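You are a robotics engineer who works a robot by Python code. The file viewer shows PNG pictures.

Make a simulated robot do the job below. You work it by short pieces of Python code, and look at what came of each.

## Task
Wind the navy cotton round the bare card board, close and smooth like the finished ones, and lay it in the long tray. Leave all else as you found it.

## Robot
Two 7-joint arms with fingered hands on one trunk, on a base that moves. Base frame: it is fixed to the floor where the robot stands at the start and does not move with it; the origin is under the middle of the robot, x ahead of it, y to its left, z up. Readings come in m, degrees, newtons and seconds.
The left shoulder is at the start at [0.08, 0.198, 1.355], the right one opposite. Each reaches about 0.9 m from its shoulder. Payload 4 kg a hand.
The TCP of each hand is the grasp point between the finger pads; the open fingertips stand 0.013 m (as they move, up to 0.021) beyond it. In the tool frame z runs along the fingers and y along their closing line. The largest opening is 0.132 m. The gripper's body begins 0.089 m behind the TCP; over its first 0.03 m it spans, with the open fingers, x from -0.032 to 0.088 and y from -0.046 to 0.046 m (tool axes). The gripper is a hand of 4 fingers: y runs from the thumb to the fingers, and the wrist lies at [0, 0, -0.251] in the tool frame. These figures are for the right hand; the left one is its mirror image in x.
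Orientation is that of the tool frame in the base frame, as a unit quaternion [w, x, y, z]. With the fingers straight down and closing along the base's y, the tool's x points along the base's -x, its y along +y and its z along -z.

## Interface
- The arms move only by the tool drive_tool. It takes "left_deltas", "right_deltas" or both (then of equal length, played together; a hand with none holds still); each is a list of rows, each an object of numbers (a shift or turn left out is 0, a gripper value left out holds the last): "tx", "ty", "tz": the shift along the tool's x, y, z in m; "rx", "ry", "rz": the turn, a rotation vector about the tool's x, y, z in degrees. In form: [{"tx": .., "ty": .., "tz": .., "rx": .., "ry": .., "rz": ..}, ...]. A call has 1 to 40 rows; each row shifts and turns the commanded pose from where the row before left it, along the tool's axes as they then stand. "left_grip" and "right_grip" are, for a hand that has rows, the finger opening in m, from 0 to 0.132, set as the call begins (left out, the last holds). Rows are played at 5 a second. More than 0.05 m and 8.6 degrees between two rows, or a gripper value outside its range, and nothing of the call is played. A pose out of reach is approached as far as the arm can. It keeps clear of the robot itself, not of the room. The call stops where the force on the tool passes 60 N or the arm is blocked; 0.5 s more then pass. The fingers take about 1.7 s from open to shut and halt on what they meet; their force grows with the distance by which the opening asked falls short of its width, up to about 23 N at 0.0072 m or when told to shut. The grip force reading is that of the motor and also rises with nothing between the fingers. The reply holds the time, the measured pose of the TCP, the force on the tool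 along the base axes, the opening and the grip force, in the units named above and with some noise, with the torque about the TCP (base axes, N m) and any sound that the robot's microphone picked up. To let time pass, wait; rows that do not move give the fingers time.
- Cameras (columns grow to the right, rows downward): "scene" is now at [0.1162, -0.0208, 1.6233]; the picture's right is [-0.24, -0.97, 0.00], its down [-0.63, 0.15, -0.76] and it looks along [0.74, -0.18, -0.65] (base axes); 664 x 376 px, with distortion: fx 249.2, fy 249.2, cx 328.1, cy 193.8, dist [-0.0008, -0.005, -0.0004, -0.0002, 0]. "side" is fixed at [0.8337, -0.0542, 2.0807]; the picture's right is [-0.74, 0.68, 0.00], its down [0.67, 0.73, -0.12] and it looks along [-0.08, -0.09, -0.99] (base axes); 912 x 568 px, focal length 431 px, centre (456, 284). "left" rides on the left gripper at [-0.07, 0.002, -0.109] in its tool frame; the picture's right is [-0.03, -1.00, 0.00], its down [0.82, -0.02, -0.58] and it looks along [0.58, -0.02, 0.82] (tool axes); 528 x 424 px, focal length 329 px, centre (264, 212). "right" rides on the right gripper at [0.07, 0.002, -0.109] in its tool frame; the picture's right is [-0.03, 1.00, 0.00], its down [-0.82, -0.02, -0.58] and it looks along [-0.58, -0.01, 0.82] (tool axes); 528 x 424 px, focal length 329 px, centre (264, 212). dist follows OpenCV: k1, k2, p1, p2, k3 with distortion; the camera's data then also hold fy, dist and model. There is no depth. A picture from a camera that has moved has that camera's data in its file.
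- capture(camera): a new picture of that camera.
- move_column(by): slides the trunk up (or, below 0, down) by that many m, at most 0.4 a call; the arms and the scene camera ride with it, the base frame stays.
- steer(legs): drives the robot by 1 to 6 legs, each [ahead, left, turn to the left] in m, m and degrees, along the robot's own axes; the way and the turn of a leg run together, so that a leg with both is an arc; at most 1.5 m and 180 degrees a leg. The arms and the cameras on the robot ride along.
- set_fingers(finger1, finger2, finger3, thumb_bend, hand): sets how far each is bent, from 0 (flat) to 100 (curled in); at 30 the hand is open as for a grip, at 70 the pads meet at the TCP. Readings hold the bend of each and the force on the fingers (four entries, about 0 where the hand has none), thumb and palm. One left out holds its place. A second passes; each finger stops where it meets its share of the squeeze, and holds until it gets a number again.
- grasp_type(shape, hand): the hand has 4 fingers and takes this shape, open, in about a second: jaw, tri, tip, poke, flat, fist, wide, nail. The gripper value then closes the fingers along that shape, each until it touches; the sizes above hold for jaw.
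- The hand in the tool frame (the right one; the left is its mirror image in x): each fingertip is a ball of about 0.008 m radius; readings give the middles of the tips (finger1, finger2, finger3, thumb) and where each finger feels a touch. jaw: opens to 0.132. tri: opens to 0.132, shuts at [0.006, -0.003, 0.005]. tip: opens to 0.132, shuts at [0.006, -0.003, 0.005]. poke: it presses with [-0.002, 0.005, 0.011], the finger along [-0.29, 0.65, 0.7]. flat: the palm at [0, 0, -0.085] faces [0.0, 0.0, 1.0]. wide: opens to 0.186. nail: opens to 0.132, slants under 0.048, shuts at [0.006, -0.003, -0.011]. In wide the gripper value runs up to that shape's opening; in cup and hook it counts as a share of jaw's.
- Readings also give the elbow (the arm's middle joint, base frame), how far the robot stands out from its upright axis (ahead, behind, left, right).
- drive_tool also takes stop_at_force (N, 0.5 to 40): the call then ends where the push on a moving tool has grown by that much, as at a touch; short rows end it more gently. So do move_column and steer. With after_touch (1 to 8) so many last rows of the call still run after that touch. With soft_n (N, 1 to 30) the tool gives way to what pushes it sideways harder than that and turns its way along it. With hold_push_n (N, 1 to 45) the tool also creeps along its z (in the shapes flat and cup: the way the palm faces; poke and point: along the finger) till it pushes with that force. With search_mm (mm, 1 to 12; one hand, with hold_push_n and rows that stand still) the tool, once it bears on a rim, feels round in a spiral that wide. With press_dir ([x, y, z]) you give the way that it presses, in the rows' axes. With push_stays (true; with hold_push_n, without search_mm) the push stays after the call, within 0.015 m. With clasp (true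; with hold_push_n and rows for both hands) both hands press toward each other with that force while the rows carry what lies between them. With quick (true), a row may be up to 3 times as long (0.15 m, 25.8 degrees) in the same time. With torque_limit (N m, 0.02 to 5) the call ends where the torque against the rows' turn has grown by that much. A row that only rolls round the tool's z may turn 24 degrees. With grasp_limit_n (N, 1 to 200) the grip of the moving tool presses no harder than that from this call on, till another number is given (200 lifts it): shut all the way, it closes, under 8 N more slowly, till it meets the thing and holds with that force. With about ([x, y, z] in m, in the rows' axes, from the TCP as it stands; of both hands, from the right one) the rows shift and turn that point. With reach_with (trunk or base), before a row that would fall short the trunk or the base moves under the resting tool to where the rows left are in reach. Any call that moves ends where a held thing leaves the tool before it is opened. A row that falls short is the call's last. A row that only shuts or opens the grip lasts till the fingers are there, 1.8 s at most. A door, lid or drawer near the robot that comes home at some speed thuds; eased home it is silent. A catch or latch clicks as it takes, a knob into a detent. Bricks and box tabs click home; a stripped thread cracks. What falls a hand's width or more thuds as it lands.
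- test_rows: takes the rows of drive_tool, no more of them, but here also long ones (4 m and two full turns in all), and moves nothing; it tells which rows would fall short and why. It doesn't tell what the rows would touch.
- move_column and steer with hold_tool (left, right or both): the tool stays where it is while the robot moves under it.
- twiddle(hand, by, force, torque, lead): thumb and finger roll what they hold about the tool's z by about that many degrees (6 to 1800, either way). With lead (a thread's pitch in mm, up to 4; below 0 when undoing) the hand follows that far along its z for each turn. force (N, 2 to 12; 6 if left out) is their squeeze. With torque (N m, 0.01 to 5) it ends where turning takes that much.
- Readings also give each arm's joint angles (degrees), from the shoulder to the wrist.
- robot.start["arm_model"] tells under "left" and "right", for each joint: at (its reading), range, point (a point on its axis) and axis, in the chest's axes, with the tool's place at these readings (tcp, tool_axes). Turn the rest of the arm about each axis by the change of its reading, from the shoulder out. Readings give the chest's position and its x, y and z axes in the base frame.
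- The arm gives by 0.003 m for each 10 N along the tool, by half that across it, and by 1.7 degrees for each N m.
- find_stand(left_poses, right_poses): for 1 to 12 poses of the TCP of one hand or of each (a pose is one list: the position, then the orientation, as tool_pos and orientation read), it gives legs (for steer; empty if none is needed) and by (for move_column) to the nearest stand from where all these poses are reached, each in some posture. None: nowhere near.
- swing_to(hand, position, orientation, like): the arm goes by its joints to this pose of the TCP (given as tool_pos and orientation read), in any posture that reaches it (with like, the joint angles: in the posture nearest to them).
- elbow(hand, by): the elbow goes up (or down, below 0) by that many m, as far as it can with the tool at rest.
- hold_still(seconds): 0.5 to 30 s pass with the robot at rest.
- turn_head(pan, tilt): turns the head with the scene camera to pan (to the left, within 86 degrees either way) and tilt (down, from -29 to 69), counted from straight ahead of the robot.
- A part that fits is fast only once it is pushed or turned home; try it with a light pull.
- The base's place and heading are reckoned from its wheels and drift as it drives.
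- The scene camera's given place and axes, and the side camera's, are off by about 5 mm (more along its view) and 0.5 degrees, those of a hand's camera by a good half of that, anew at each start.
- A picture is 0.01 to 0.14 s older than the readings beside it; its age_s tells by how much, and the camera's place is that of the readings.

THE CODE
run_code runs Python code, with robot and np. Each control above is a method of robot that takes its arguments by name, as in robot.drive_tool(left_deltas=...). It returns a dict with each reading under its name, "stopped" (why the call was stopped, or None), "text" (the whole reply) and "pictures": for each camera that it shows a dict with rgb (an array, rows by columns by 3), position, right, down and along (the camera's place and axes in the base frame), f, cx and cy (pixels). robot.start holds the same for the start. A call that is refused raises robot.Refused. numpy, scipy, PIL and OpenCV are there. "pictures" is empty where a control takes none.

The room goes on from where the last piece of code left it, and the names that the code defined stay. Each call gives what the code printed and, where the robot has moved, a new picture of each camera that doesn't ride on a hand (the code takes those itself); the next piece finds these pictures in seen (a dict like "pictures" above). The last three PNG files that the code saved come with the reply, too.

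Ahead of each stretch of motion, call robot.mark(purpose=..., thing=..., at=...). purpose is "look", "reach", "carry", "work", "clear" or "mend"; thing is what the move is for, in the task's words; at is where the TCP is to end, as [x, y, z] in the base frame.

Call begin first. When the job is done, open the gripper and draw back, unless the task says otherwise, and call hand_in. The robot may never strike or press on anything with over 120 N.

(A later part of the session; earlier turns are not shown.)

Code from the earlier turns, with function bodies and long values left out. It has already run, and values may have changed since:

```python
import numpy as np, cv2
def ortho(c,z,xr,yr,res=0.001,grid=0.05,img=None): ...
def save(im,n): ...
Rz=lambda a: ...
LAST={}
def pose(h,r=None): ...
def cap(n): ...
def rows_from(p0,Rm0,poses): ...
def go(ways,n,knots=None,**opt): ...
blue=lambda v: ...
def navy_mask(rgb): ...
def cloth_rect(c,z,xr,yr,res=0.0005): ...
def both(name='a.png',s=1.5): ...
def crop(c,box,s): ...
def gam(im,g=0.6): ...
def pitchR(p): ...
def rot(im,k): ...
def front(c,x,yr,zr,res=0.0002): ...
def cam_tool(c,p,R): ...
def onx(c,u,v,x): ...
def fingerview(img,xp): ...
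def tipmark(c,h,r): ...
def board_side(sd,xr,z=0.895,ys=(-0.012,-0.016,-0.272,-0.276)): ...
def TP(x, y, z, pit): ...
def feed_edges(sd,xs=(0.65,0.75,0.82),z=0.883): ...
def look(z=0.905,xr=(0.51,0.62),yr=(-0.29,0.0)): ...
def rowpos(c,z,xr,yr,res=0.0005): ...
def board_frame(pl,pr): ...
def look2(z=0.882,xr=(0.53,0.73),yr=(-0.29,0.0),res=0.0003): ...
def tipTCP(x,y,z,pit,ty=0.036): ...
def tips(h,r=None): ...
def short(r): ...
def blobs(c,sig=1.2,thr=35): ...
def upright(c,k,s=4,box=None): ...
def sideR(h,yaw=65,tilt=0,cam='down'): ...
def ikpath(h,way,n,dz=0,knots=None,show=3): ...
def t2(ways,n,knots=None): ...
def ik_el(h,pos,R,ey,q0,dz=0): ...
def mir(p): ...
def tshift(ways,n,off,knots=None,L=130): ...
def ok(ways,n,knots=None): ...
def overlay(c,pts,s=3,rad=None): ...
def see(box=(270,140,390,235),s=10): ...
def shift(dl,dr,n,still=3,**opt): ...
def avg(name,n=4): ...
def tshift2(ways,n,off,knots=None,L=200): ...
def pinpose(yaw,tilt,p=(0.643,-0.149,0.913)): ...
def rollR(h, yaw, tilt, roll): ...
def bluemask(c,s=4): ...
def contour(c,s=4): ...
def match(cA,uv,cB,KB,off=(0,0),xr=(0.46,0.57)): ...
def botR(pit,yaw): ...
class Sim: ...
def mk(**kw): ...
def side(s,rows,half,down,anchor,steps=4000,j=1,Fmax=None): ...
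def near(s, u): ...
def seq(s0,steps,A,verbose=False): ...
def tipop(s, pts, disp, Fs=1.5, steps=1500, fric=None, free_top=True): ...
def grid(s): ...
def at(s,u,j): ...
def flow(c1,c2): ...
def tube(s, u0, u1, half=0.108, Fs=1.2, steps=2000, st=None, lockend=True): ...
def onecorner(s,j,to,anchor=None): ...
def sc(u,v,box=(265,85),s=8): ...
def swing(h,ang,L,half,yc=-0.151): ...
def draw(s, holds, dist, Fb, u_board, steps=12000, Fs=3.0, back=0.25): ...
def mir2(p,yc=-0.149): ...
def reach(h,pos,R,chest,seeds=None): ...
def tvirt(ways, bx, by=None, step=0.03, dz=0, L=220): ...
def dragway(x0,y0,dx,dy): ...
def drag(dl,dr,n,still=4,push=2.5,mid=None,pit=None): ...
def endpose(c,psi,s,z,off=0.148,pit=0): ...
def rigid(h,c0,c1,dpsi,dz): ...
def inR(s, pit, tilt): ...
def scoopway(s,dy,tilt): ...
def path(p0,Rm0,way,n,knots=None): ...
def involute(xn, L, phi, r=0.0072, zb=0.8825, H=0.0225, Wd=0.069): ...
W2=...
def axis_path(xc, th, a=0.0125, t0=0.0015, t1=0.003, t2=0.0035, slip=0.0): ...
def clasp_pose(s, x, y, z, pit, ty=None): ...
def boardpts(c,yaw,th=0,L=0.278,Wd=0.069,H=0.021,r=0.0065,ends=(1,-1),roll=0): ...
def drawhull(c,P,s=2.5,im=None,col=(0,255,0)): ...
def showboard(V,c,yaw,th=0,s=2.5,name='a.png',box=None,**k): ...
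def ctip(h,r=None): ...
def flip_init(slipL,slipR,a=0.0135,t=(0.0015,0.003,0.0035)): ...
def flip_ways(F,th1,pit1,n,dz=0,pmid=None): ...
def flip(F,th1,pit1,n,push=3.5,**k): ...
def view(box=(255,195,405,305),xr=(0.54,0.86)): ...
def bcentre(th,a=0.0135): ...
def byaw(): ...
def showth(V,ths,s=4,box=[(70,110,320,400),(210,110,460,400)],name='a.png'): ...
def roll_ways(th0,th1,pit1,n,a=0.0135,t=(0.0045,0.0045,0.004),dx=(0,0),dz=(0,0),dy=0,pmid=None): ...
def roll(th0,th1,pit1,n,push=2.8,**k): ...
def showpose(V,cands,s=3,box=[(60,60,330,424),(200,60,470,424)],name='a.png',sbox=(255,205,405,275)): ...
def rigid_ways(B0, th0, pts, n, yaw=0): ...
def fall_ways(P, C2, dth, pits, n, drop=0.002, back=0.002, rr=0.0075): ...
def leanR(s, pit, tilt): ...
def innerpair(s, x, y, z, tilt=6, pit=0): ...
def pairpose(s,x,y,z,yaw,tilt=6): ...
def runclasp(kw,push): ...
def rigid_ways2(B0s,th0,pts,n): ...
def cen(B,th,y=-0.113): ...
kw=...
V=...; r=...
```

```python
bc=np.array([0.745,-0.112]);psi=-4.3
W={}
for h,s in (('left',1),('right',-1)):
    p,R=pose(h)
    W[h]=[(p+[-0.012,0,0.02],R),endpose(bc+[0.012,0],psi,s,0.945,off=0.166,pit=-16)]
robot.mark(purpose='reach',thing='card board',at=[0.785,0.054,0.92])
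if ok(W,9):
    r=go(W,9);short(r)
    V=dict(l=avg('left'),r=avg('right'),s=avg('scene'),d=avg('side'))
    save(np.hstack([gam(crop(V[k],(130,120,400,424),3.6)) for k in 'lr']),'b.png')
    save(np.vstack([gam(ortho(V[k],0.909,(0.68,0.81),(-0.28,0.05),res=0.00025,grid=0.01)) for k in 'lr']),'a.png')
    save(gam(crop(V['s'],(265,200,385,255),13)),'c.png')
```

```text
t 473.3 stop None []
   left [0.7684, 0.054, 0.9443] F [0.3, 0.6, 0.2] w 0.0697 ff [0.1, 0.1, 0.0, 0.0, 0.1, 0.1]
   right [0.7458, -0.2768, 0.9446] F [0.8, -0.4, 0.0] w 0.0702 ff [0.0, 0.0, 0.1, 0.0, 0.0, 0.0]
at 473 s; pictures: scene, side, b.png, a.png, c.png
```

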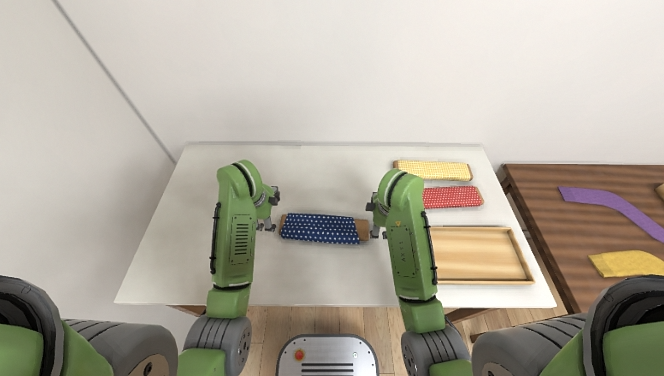

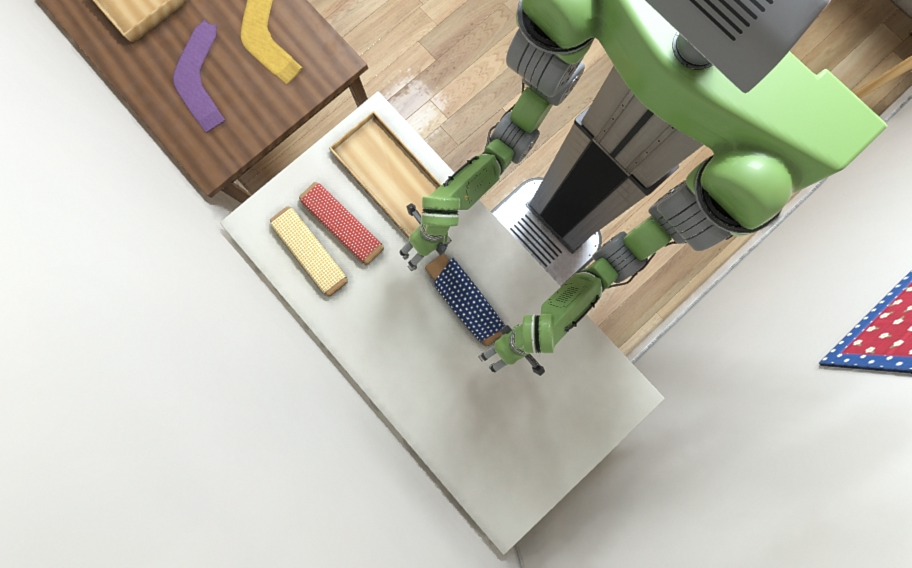

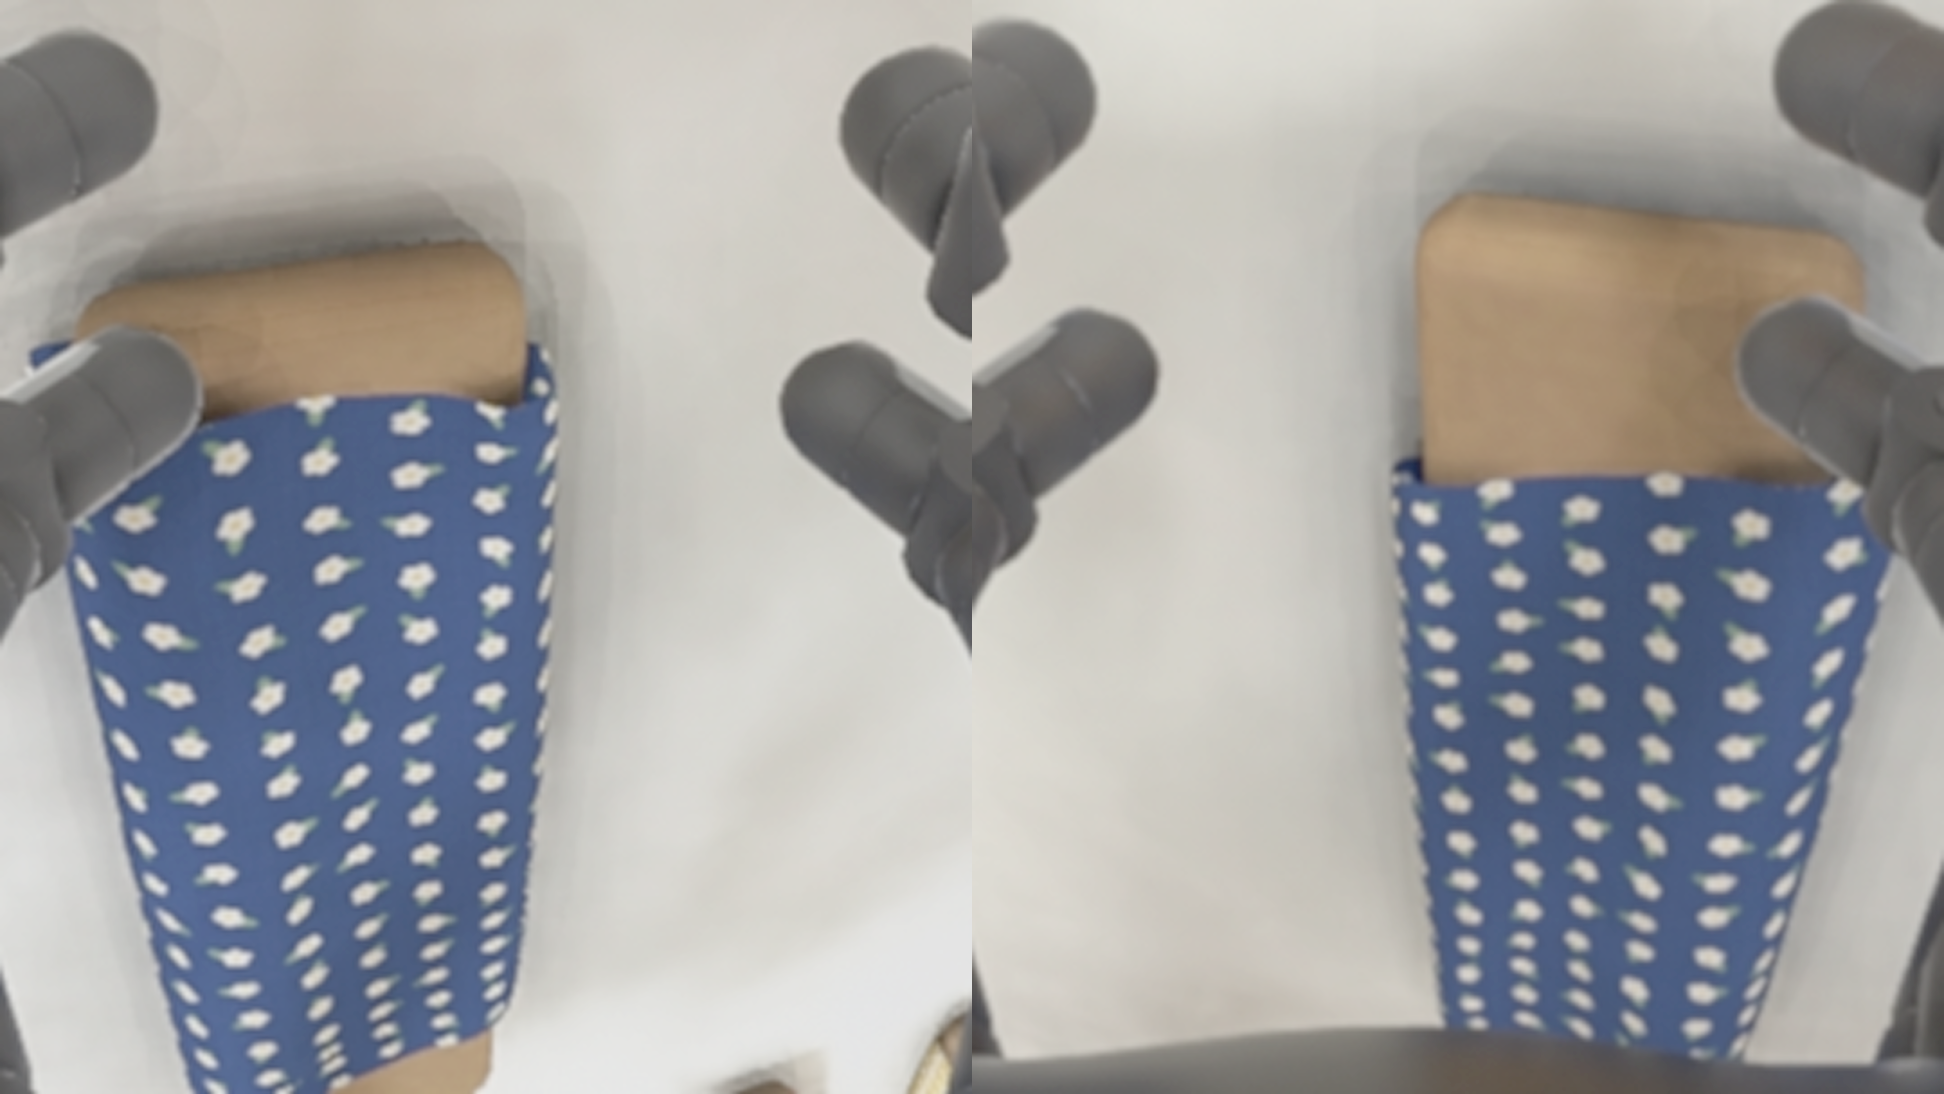

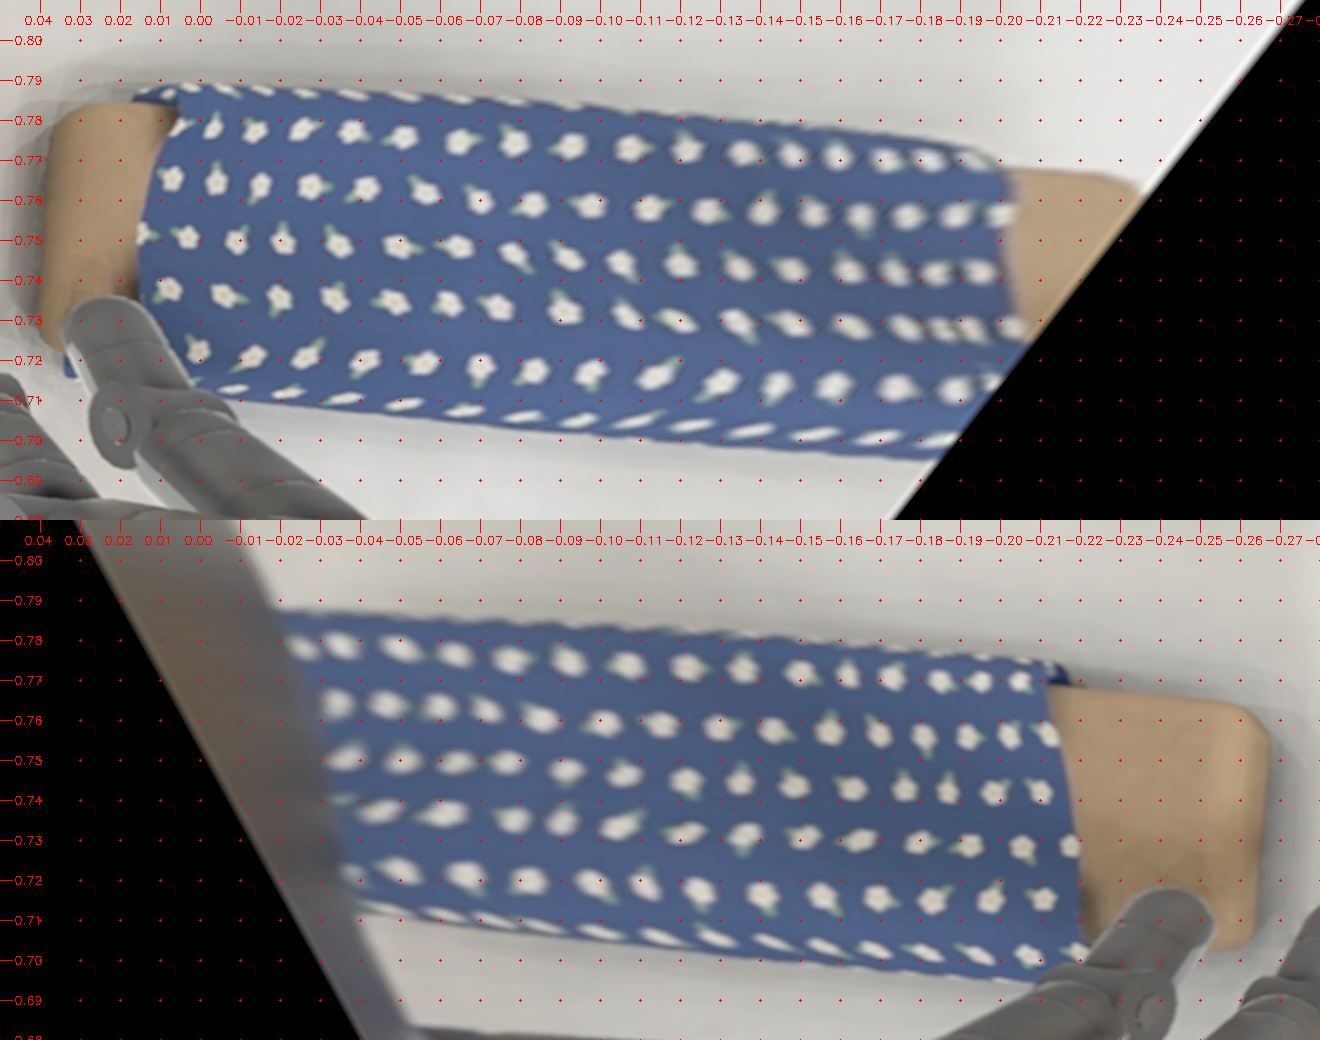

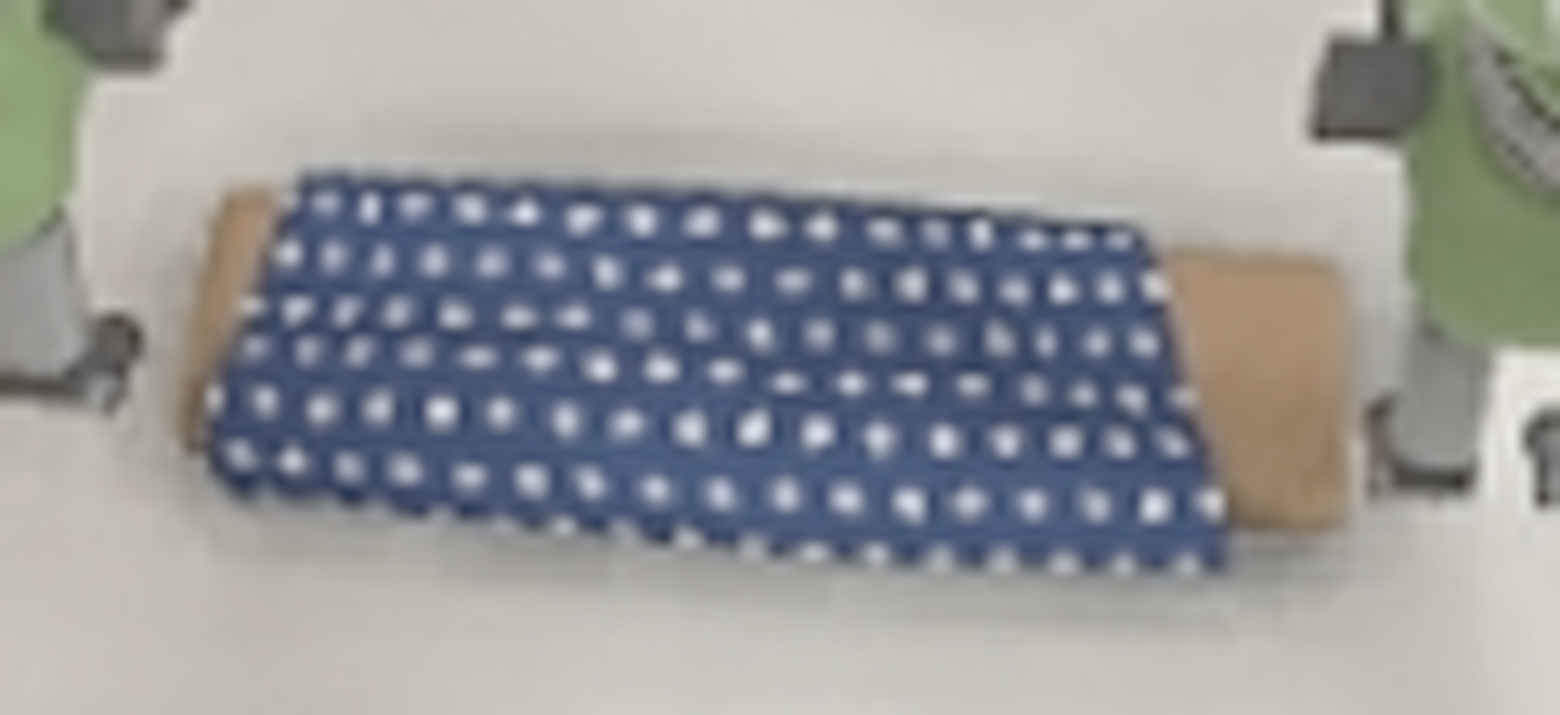

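```python
sd=V['d']
save(gam(ortho(sd,0.901,(0.54,0.92),(-0.74,-0.28),res=0.0004,grid=0.02)),'a.png')
def framepose(M,psi,p,s,half=0.147,P=(0.0447,0.002)):
    R=Rz(psi)@pitchR(p);c=np.array(M)+Rz(psi)@np.array([0,s*half,0])
    return (c-R@np.array([s*0.018,P[0],P[1]]),R)
seq=[((0.724,-0.1124,0.8935),-4.3,-55),((0.74,-0.113,0.925),-3,-53),((0.76,-0.113,0.943),-2,-20),((0.785,-0.113,0.942),0,32),((0.75,-0.113,0.95),0,-20),((0.72,-0.13,0.975),0,-45),((0.69,-0.32,0.98),0,-45),((0.675,-0.507,0.965),0,-45),((0.645,-0.507,0.899),0,-48)]
W={h:[framepose(M,ps,p,s) for M,ps,p in seq] for h,s in (('left',1),('right',-1))}
tvirt(W,LAST['robot x, y, heading'][0],L=330)
for by in (-0.3,-0.45):
    tvirt({h:[W[h][-2],W[h][-1]] for h in W},0.28,by)
```

```text
0.2784 ['left hand would fall short: row 9 (row 9: the arm would meet the other arm; short by 0.067 m and 3.0 degrees; the last pose is in reach with the trunk moved by -0.3 m; with reach_with the robot looks for a place from which the rows are in reach)', 'right hand would fall short: row 7, 8, 9 (row 7: joint 4, 5 at its end (1 is at the shoulder); short by 0.062 m and 0.0 degrees; another posture of the arm reaches the last pose; with reach_with the robot looks for a place from which the rows are in reach)']
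0.28 ['right hand would fall short: row 1, 2 (row 1: joint 4, 5 at its end (1 is at the shoulder); short by 0.031 m and 4.0 degrees; another posture of the arm reaches the last pose; with reach_with the robot looks for a place ']
0.28 ["right hand would fall short: row 1, 2 (row 1: the arm would meet the robot's body; short by 0.006 m and 2.0 degrees; the last pose is in reach with the trunk moved by -0.25 m; with reach_with the robot looks for a place "]
at 473 s; pictures: scene, side, a.png
```

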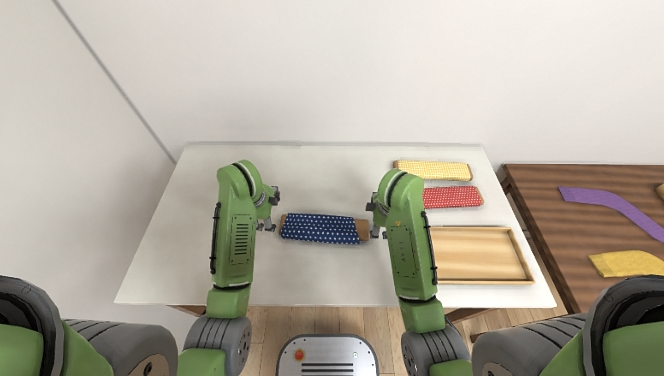

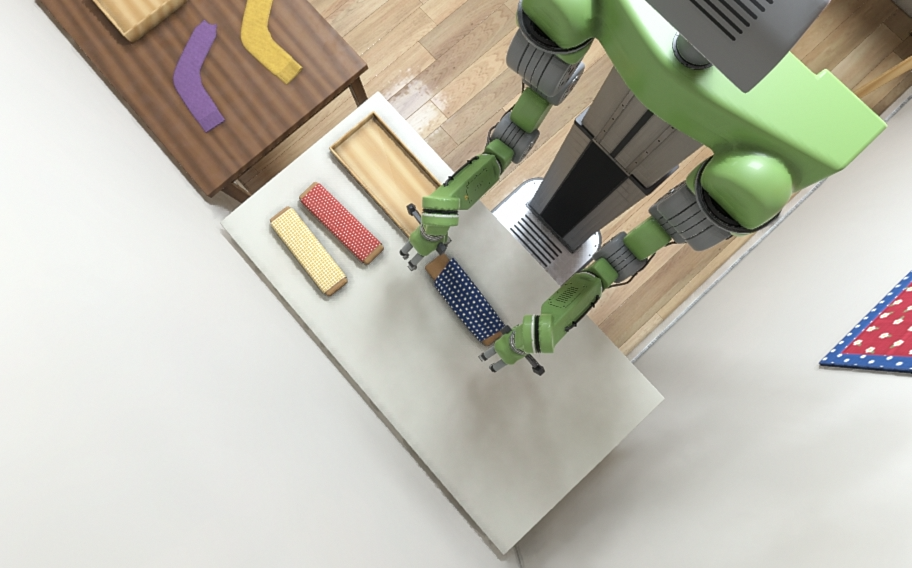

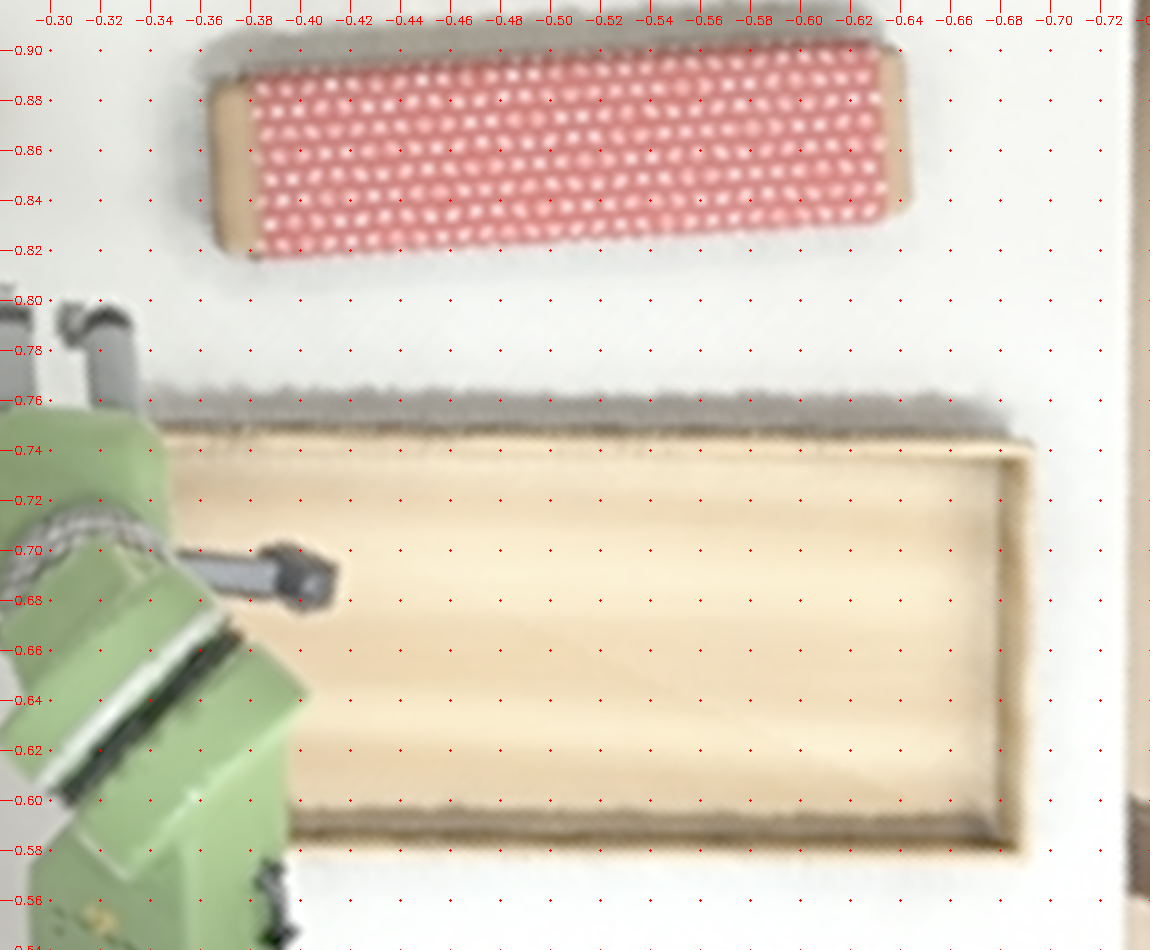

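```python
import inspect
V={n:avg(n,4) for n in ['scene','side','left','right']}
from PIL import Image
import cv2
def up(im,s): return cv2.resize(np.asarray(im).astype(np.uint8),None,fx=s,fy=s,interpolation=cv2.INTER_CUBIC)
Image.fromarray(np.hstack([up(gam(V['left']['rgb']),1.5),up(gam(V['right']['rgb']),1.5)])).save('a.png')
Image.fromarray(up(V['scene']['rgb'],2)).save('b.png')
Image.fromarray(up(V['side']['rgb'],1.5)).save('c.png')
```

```text
at 473 s; pictures: a.png, b.png, c.png
```

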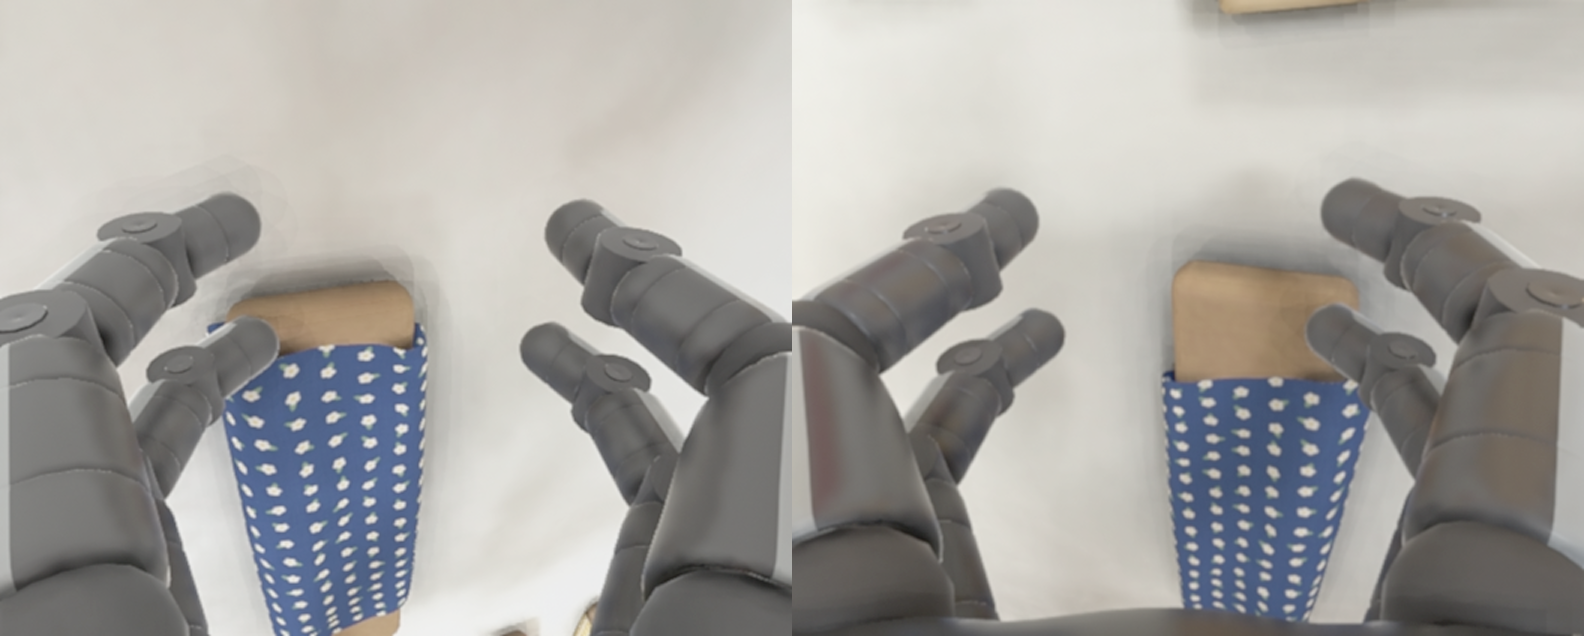

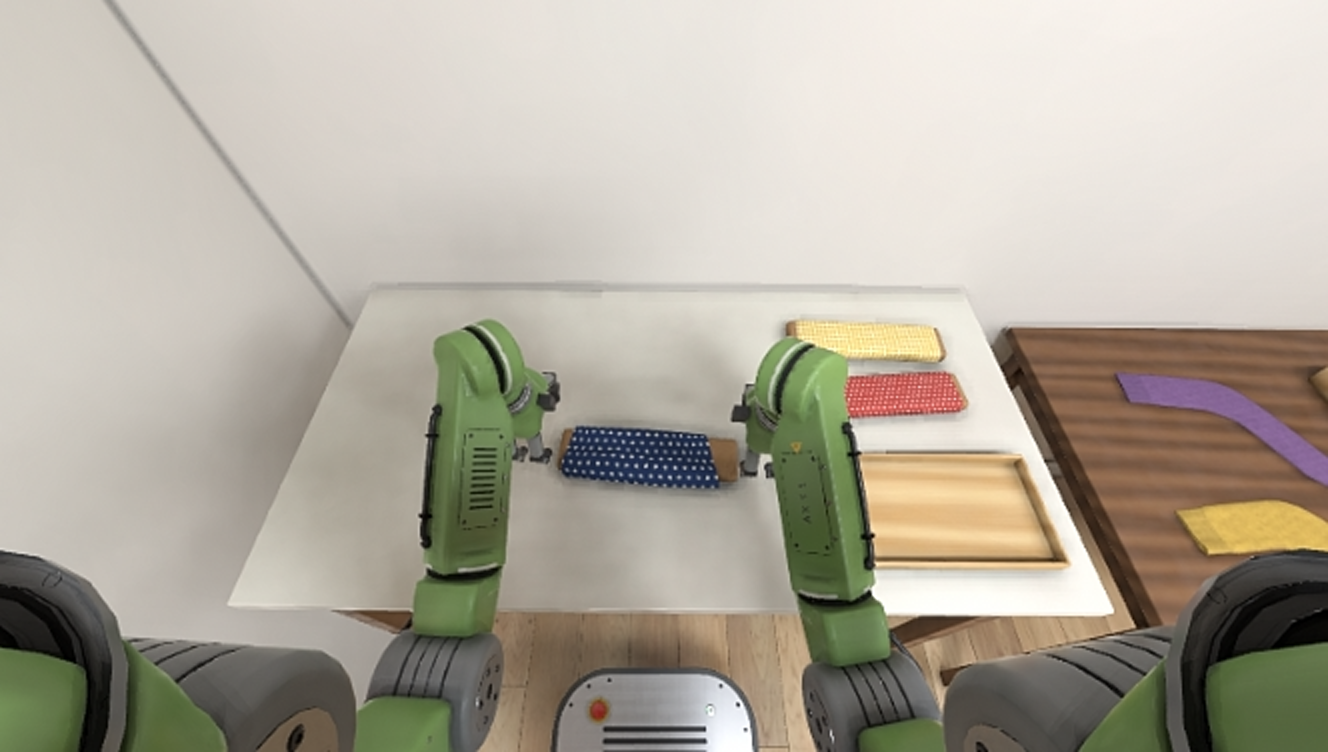

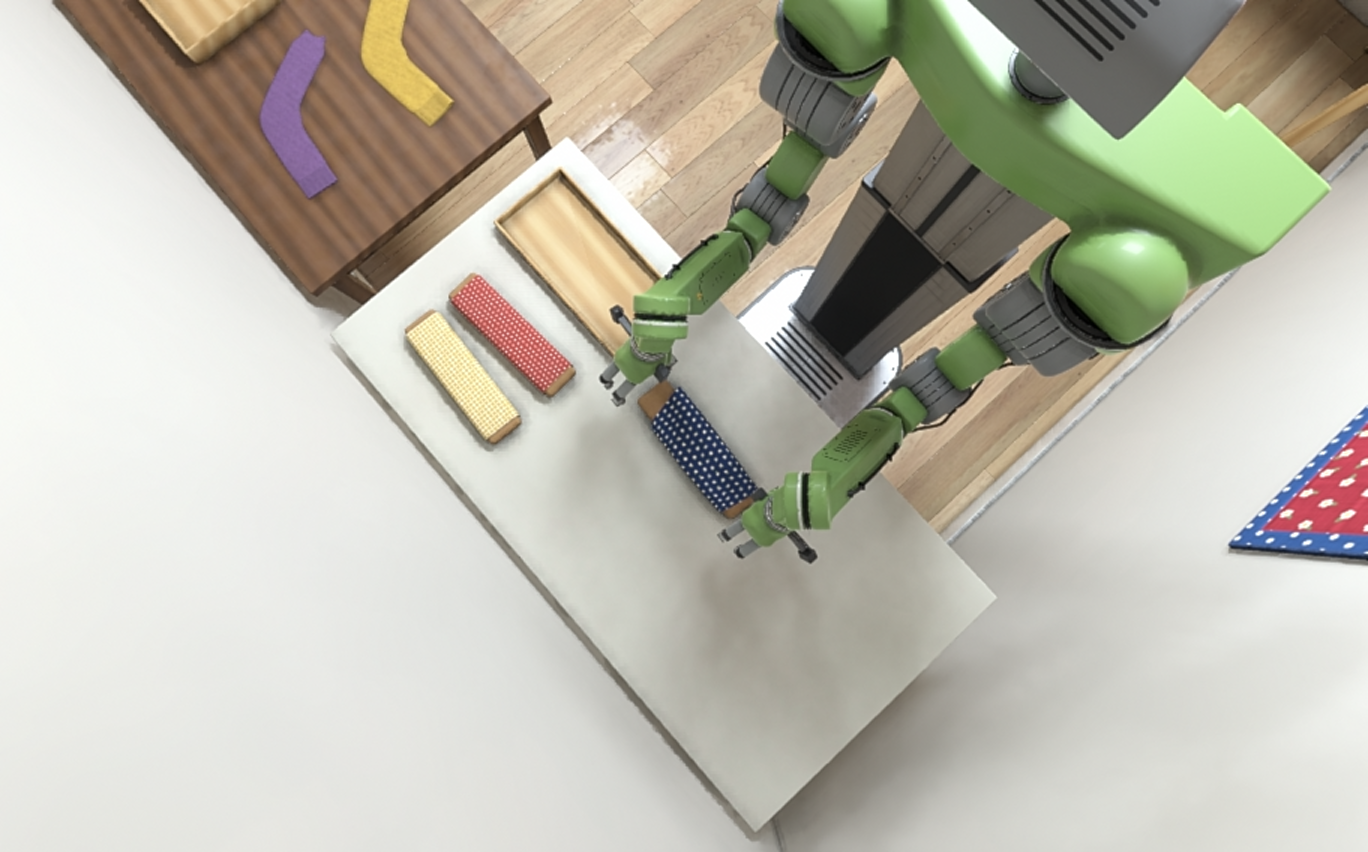

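```python
V={n:avg(n,8) for n in ['scene','side','left','right']}
save(np.hstack([gam(crop(V['left'],(120,150,310,424),4)),gam(crop(V['right'],(220,150,410,424),4))]),'a.png')
save(gam(crop(V['scene'],(265,200,385,260),12)),'b.png')
save(gam(ortho(V['side'],0.897,(0.54,0.92),(-0.72,0.08),res=0.0005,grid=0.05)),'c.png')
```

```text
at 473 s; pictures: a.png, b.png, c.png
```

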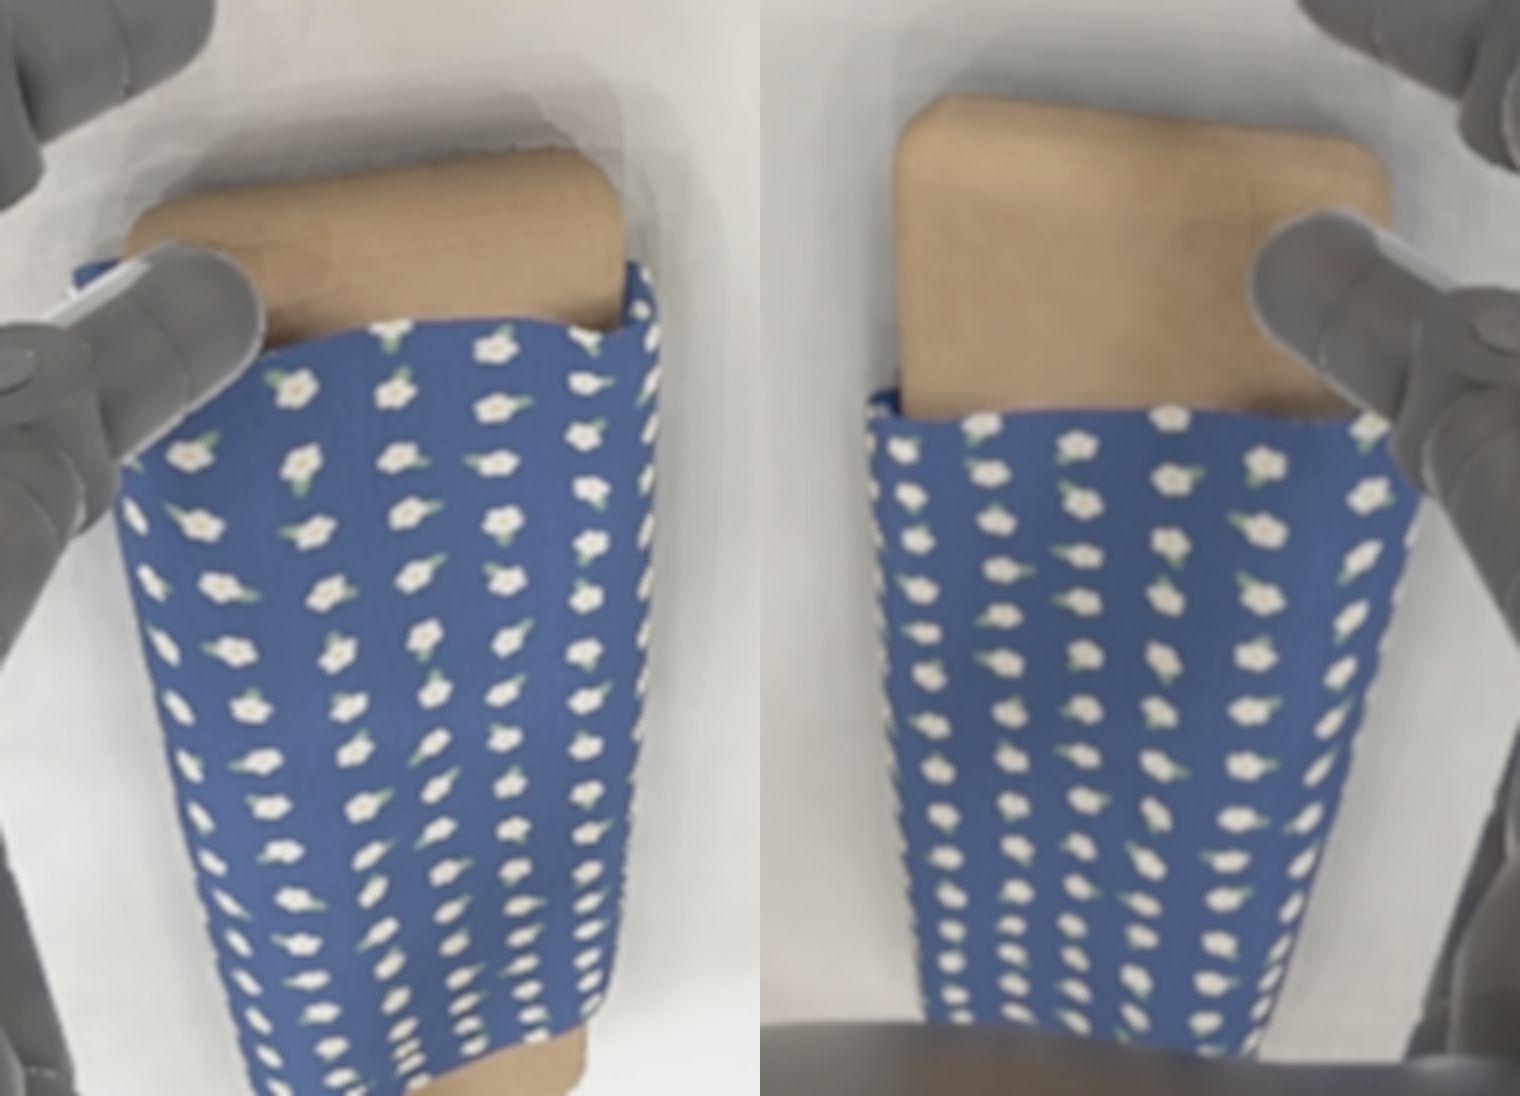

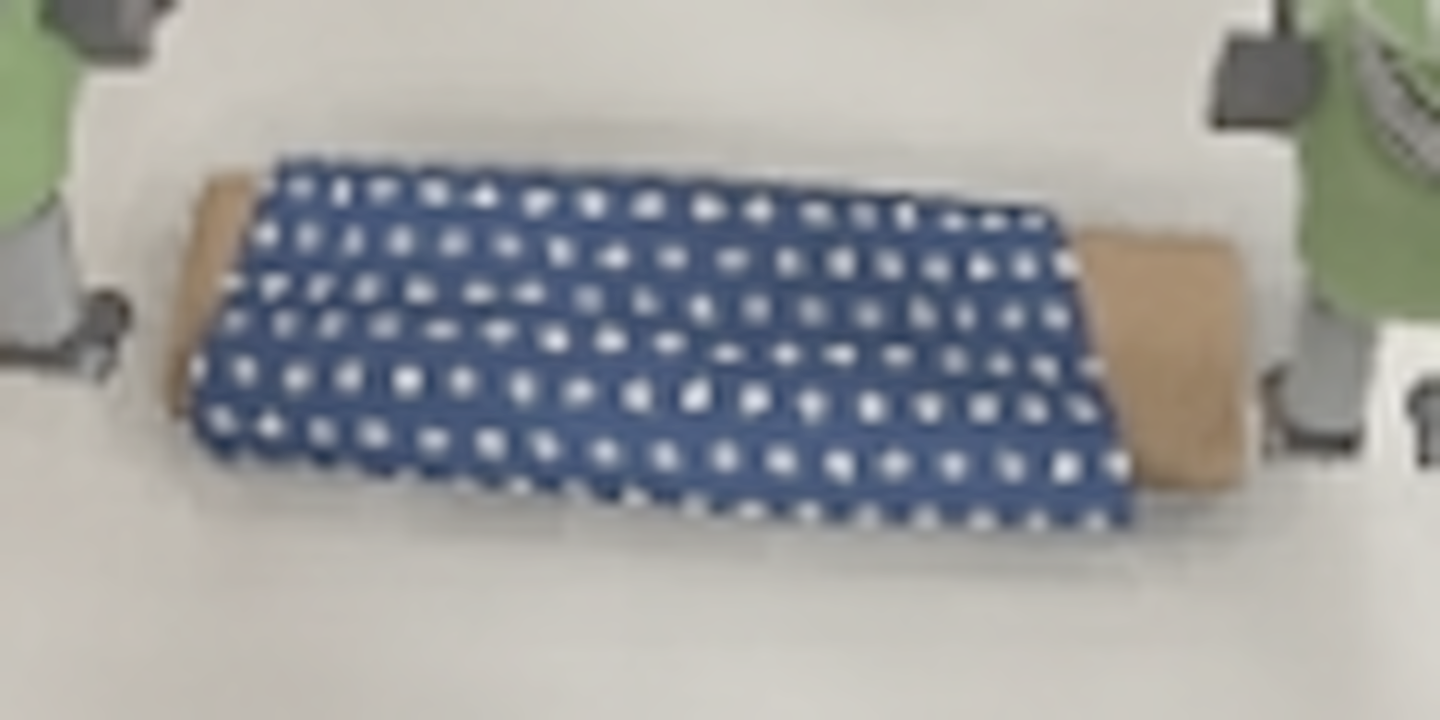

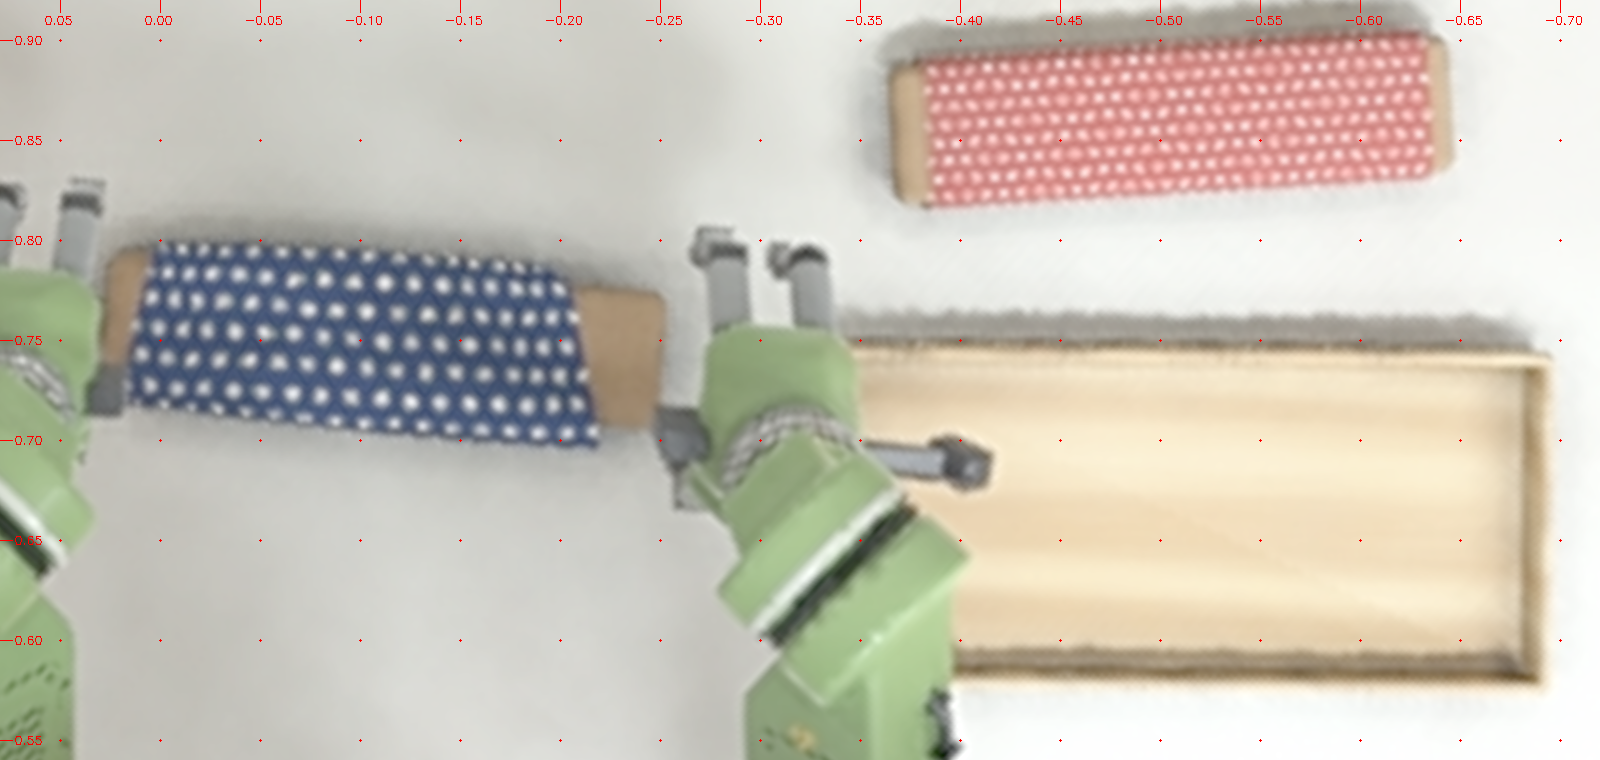

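```python
am=robot.start['arm_model']
for h in ('left','right'):
    print(h,[ (j['range']) for j in (am[h]['joints'] if 'joints' in am[h] else am[h])])
def W2(seq,psi=-4.3):
    return {h:[framepose(M,ps,p,s) for (M,ps,p) in seq] for h,s in (('left',1),('right',-1))}
for x,z in ((0.76,0.97),(0.72,0.97),(0.68,0.97),(0.72,1.03)):
    for pit in (35,45,55,65):
        W=W2([((x,-0.114,z),-2,0),((x,-0.114,z),-2,pit)])
        print(x,z,pit,end=' ');tvirt(W,LAST['robot x, y, heading'][0],L=120)
```

```text
Traceback (most recent call last):
  File "code164", line 3, in <module>
    print(h,[ (j['range']) for j in (am[h]['joints'] if 'joints' in am[h] else am[h])])
               ~^^^^^^^^^
TypeError: string indices must be integers, not 'str'
at 473 s; pictures: none, as the robot has not moved
```

```python
print(am['left'])
def W2(seq,psi=-4.3):
    return {h:[framepose(M,ps,p,s) for (M,ps,p) in seq] for h,s in (('left',1),('right',-1))}
for x,z in ((0.76,0.97),(0.72,0.97),(0.68,0.97),(0.72,1.03)):
    for pit in (35,45,55,65):
        W=W2([((x,-0.114,z),-2,0),((x,-0.114,z),-2,pit)])
        print(x,z,pit,end=' ');tvirt(W,LAST['robot x, y, heading'][0],L=120)
```

```text
{'at': [-11.95, -53.92, 91.83, 76.58, 116.28, 152.3, -141.76], 'range': [[-107.0, 107.0], [-66.0, 124.0], [-26.0, 95.0], [2.0, 147.0], [-164.0, 164.0], [-164.0, 164.0], [-172.0, 172.0]], 'point': [[0.0788, 0.1976, 0.1002], [0.0789, 0.1976, 0.0002], [-0.0538, 0.2257, -0.0988], [0.075, 0.1984, -0.2091], [0.1766, 0.1769, -0.2013], [0.3612, 0.1378, -0.1152], [0.3613, 0.1378, -0.1852]], 'axis': [[-0.0008, 0.0, 1.0], [-0.2071, -0.9783, -0.0001], [-0.2071, -0.9783, -0.0001], [-0.2071, -0.9783, -0.0001], [-0.89, 0.1885, -0.4152], [-0.6811, 0.536, 0.4987], [-0.0015, 0.0008, 1.0]], 'slides': [False, False, False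, False, False, False, False], 'tcp': [0.3616, 0.1376, -0.3665], 'tool_axes': [[-1.0, -0.0005, -0.0015], [-0.0005, 1.0, -0.0008], [0.0015, -0.0008, -1.0]]}
0.76 0.97 35 0.2784 OK
0.76 0.97 45 0.2784 ['left hand would fall short: row 2 (row 2: joint 6 at its end (1 is at the shoulder); short by 0.003 m and 3.0 degrees; t']
0.76 0.97 55 0.2784 ['left hand would fall short: row 2 (row 2: the arm is stretched; short by 0.01 m and 14.0 degrees; no clear posture reach', 'right hand would fall short: row 2 (row 2: joint 6 at its end (1 is at the shoulder); short by 0.008 m and 10.0 degrees;']
0.76 0.97 65 0.2784 ['left hand would fall short: row 2 (row 2: joint 6 at its end (1 is at the shoulder); short by 0.016 m and 22.0 degrees; ', 'right hand would fall short: row 2 (row 2: joint 4, 6 at its end (1 is at the shoulder); short by 0.021 m and 30.0 degre']
0.72 0.97 35 0.2784 ['left hand would fall short: row 2 (row 2: joint 4, 6 at its end (1 is at the shoulder); short by 0.002 m and 4.0 degrees', 'right hand would fall short: row 2 (row 2: joint 4, 6 at its end (1 is at the shoulder); short by 0.003 m and 5.0 degree']
0.72 0.97 45 0.2784 ['left hand would fall short: row 2 (row 2: joint 4, 6 at its end (1 is at the shoulder); short by 0.01 m and 15.0 degrees', 'right hand would fall short: row 2 (row 2: joint 4, 6 at its end (1 is at the shoulder); short by 0.011 m and 16.0 degre']
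0.72 0.97 55 0.2784 ['left hand would fall short: row 2 (row 2: joint 4, 6 at its end (1 is at the shoulder); short by 0.017 m and 25.0 degree', 'right hand would fall short: row 2 (row 2: joint 4, 6 at its end (1 is at the shoulder); short by 0.018 m and 26.0 degre']
0.72 0.97 65 0.2784 ['left hand would fall short: row 2 (row 2: joint 4, 6 at its end (1 is at the shoulder); short by 0.024 m and 34.0 degree', 'right hand would fall short: row 2 (row 2: joint 4, 6 at its end (1 is at the shoulder); short by 0.024 m and 36.0 degre']
0.68 0.97 35 0.2784 ['left hand would fall short: row 2 (row 2: joint 4, 6 at its end (1 is at the shoulder); short by 0.004 m and 6.0 degrees', 'right hand would fall short: row 2 (row 2: joint 4, 6 at its end (1 is at the shoulder); short by 0.003 m and 6.0 degree']
0.68 0.97 45 0.2784 ['left hand would fall short: row 2 (row 2: joint 4, 6 at its end (1 is at the shoulder); short by 0.01 m and 17.0 degrees', 'right hand would fall short: row 2 (row 2: joint 4, 6 at its end (1 is at the shoulder); short by 0.01 m and 17.0 degree']
0.68 0.97 55 0.2784 ['left hand would fall short: row 2 (row 2: joint 4, 6 at its end (1 is at the shoulder); short by 0.019 m and 27.0 degree', 'right hand would fall short: row 2 (row 2: joint 4, 6 at its end (1 is at the shoulder); short by 0.017 m and 26.0 degre']
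0.68 0.97 65 0.2784 ['left hand would fall short: row 2 (row 2: joint 4, 6 at its end (1 is at the shoulder); short by 0.026 m and 37.0 degree', 'right hand would fall short: row 2 (row 2: joint 4, 6 at its end (1 is at the shoulder); short by 0.026 m and 37.0 degre']
0.72 1.03 35 0.2784 ['left hand would fall short: row 2 (row 2: joint 4, 6 at its end (1 is at the shoulder); short by 0.01 m and 16.0 degrees', 'right hand would fall short: row 2 (row 2: joint 3, 6 at its end (1 is at the shoulder); short by 0.02 m and 28.0 degree']
0.72 1.03 45 0.2784 ['left hand would fall short: row 2 (row 2: joint 4, 6 at its end (1 is at the shoulder); short by 0.019 m and 27.0 degree', 'right hand would fall short: row 2 (row 2: joint 3, 6 at its end (1 is at the shoulder); short by 0.029 m and 39.0 degre']
0.72 1.03 55 0.2784 ['left hand would fall short: row 2 (row 2: joint 4, 6 at its end (1 is at the shoulder); short by 0.027 m and 37.0 degree', 'right hand would fall short: row 2 (row 2: joint 3, 6 at its end (1 is at the shoulder); short by 0.037 m and 50.0 degre']
0.72 1.03 65 0.2784 ['left hand would fall short: row 2 (row 2: joint 4, 6 at its end (1 is at the shoulder); short by 0.034 m and 47.0 degree', 'right hand would fall short: row 2 (row 2: joint 3, 6 at its end (1 is at the shoulder); short by 0.042 m and 59.0 degre']
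at 473 s; pictures: scene, side
```

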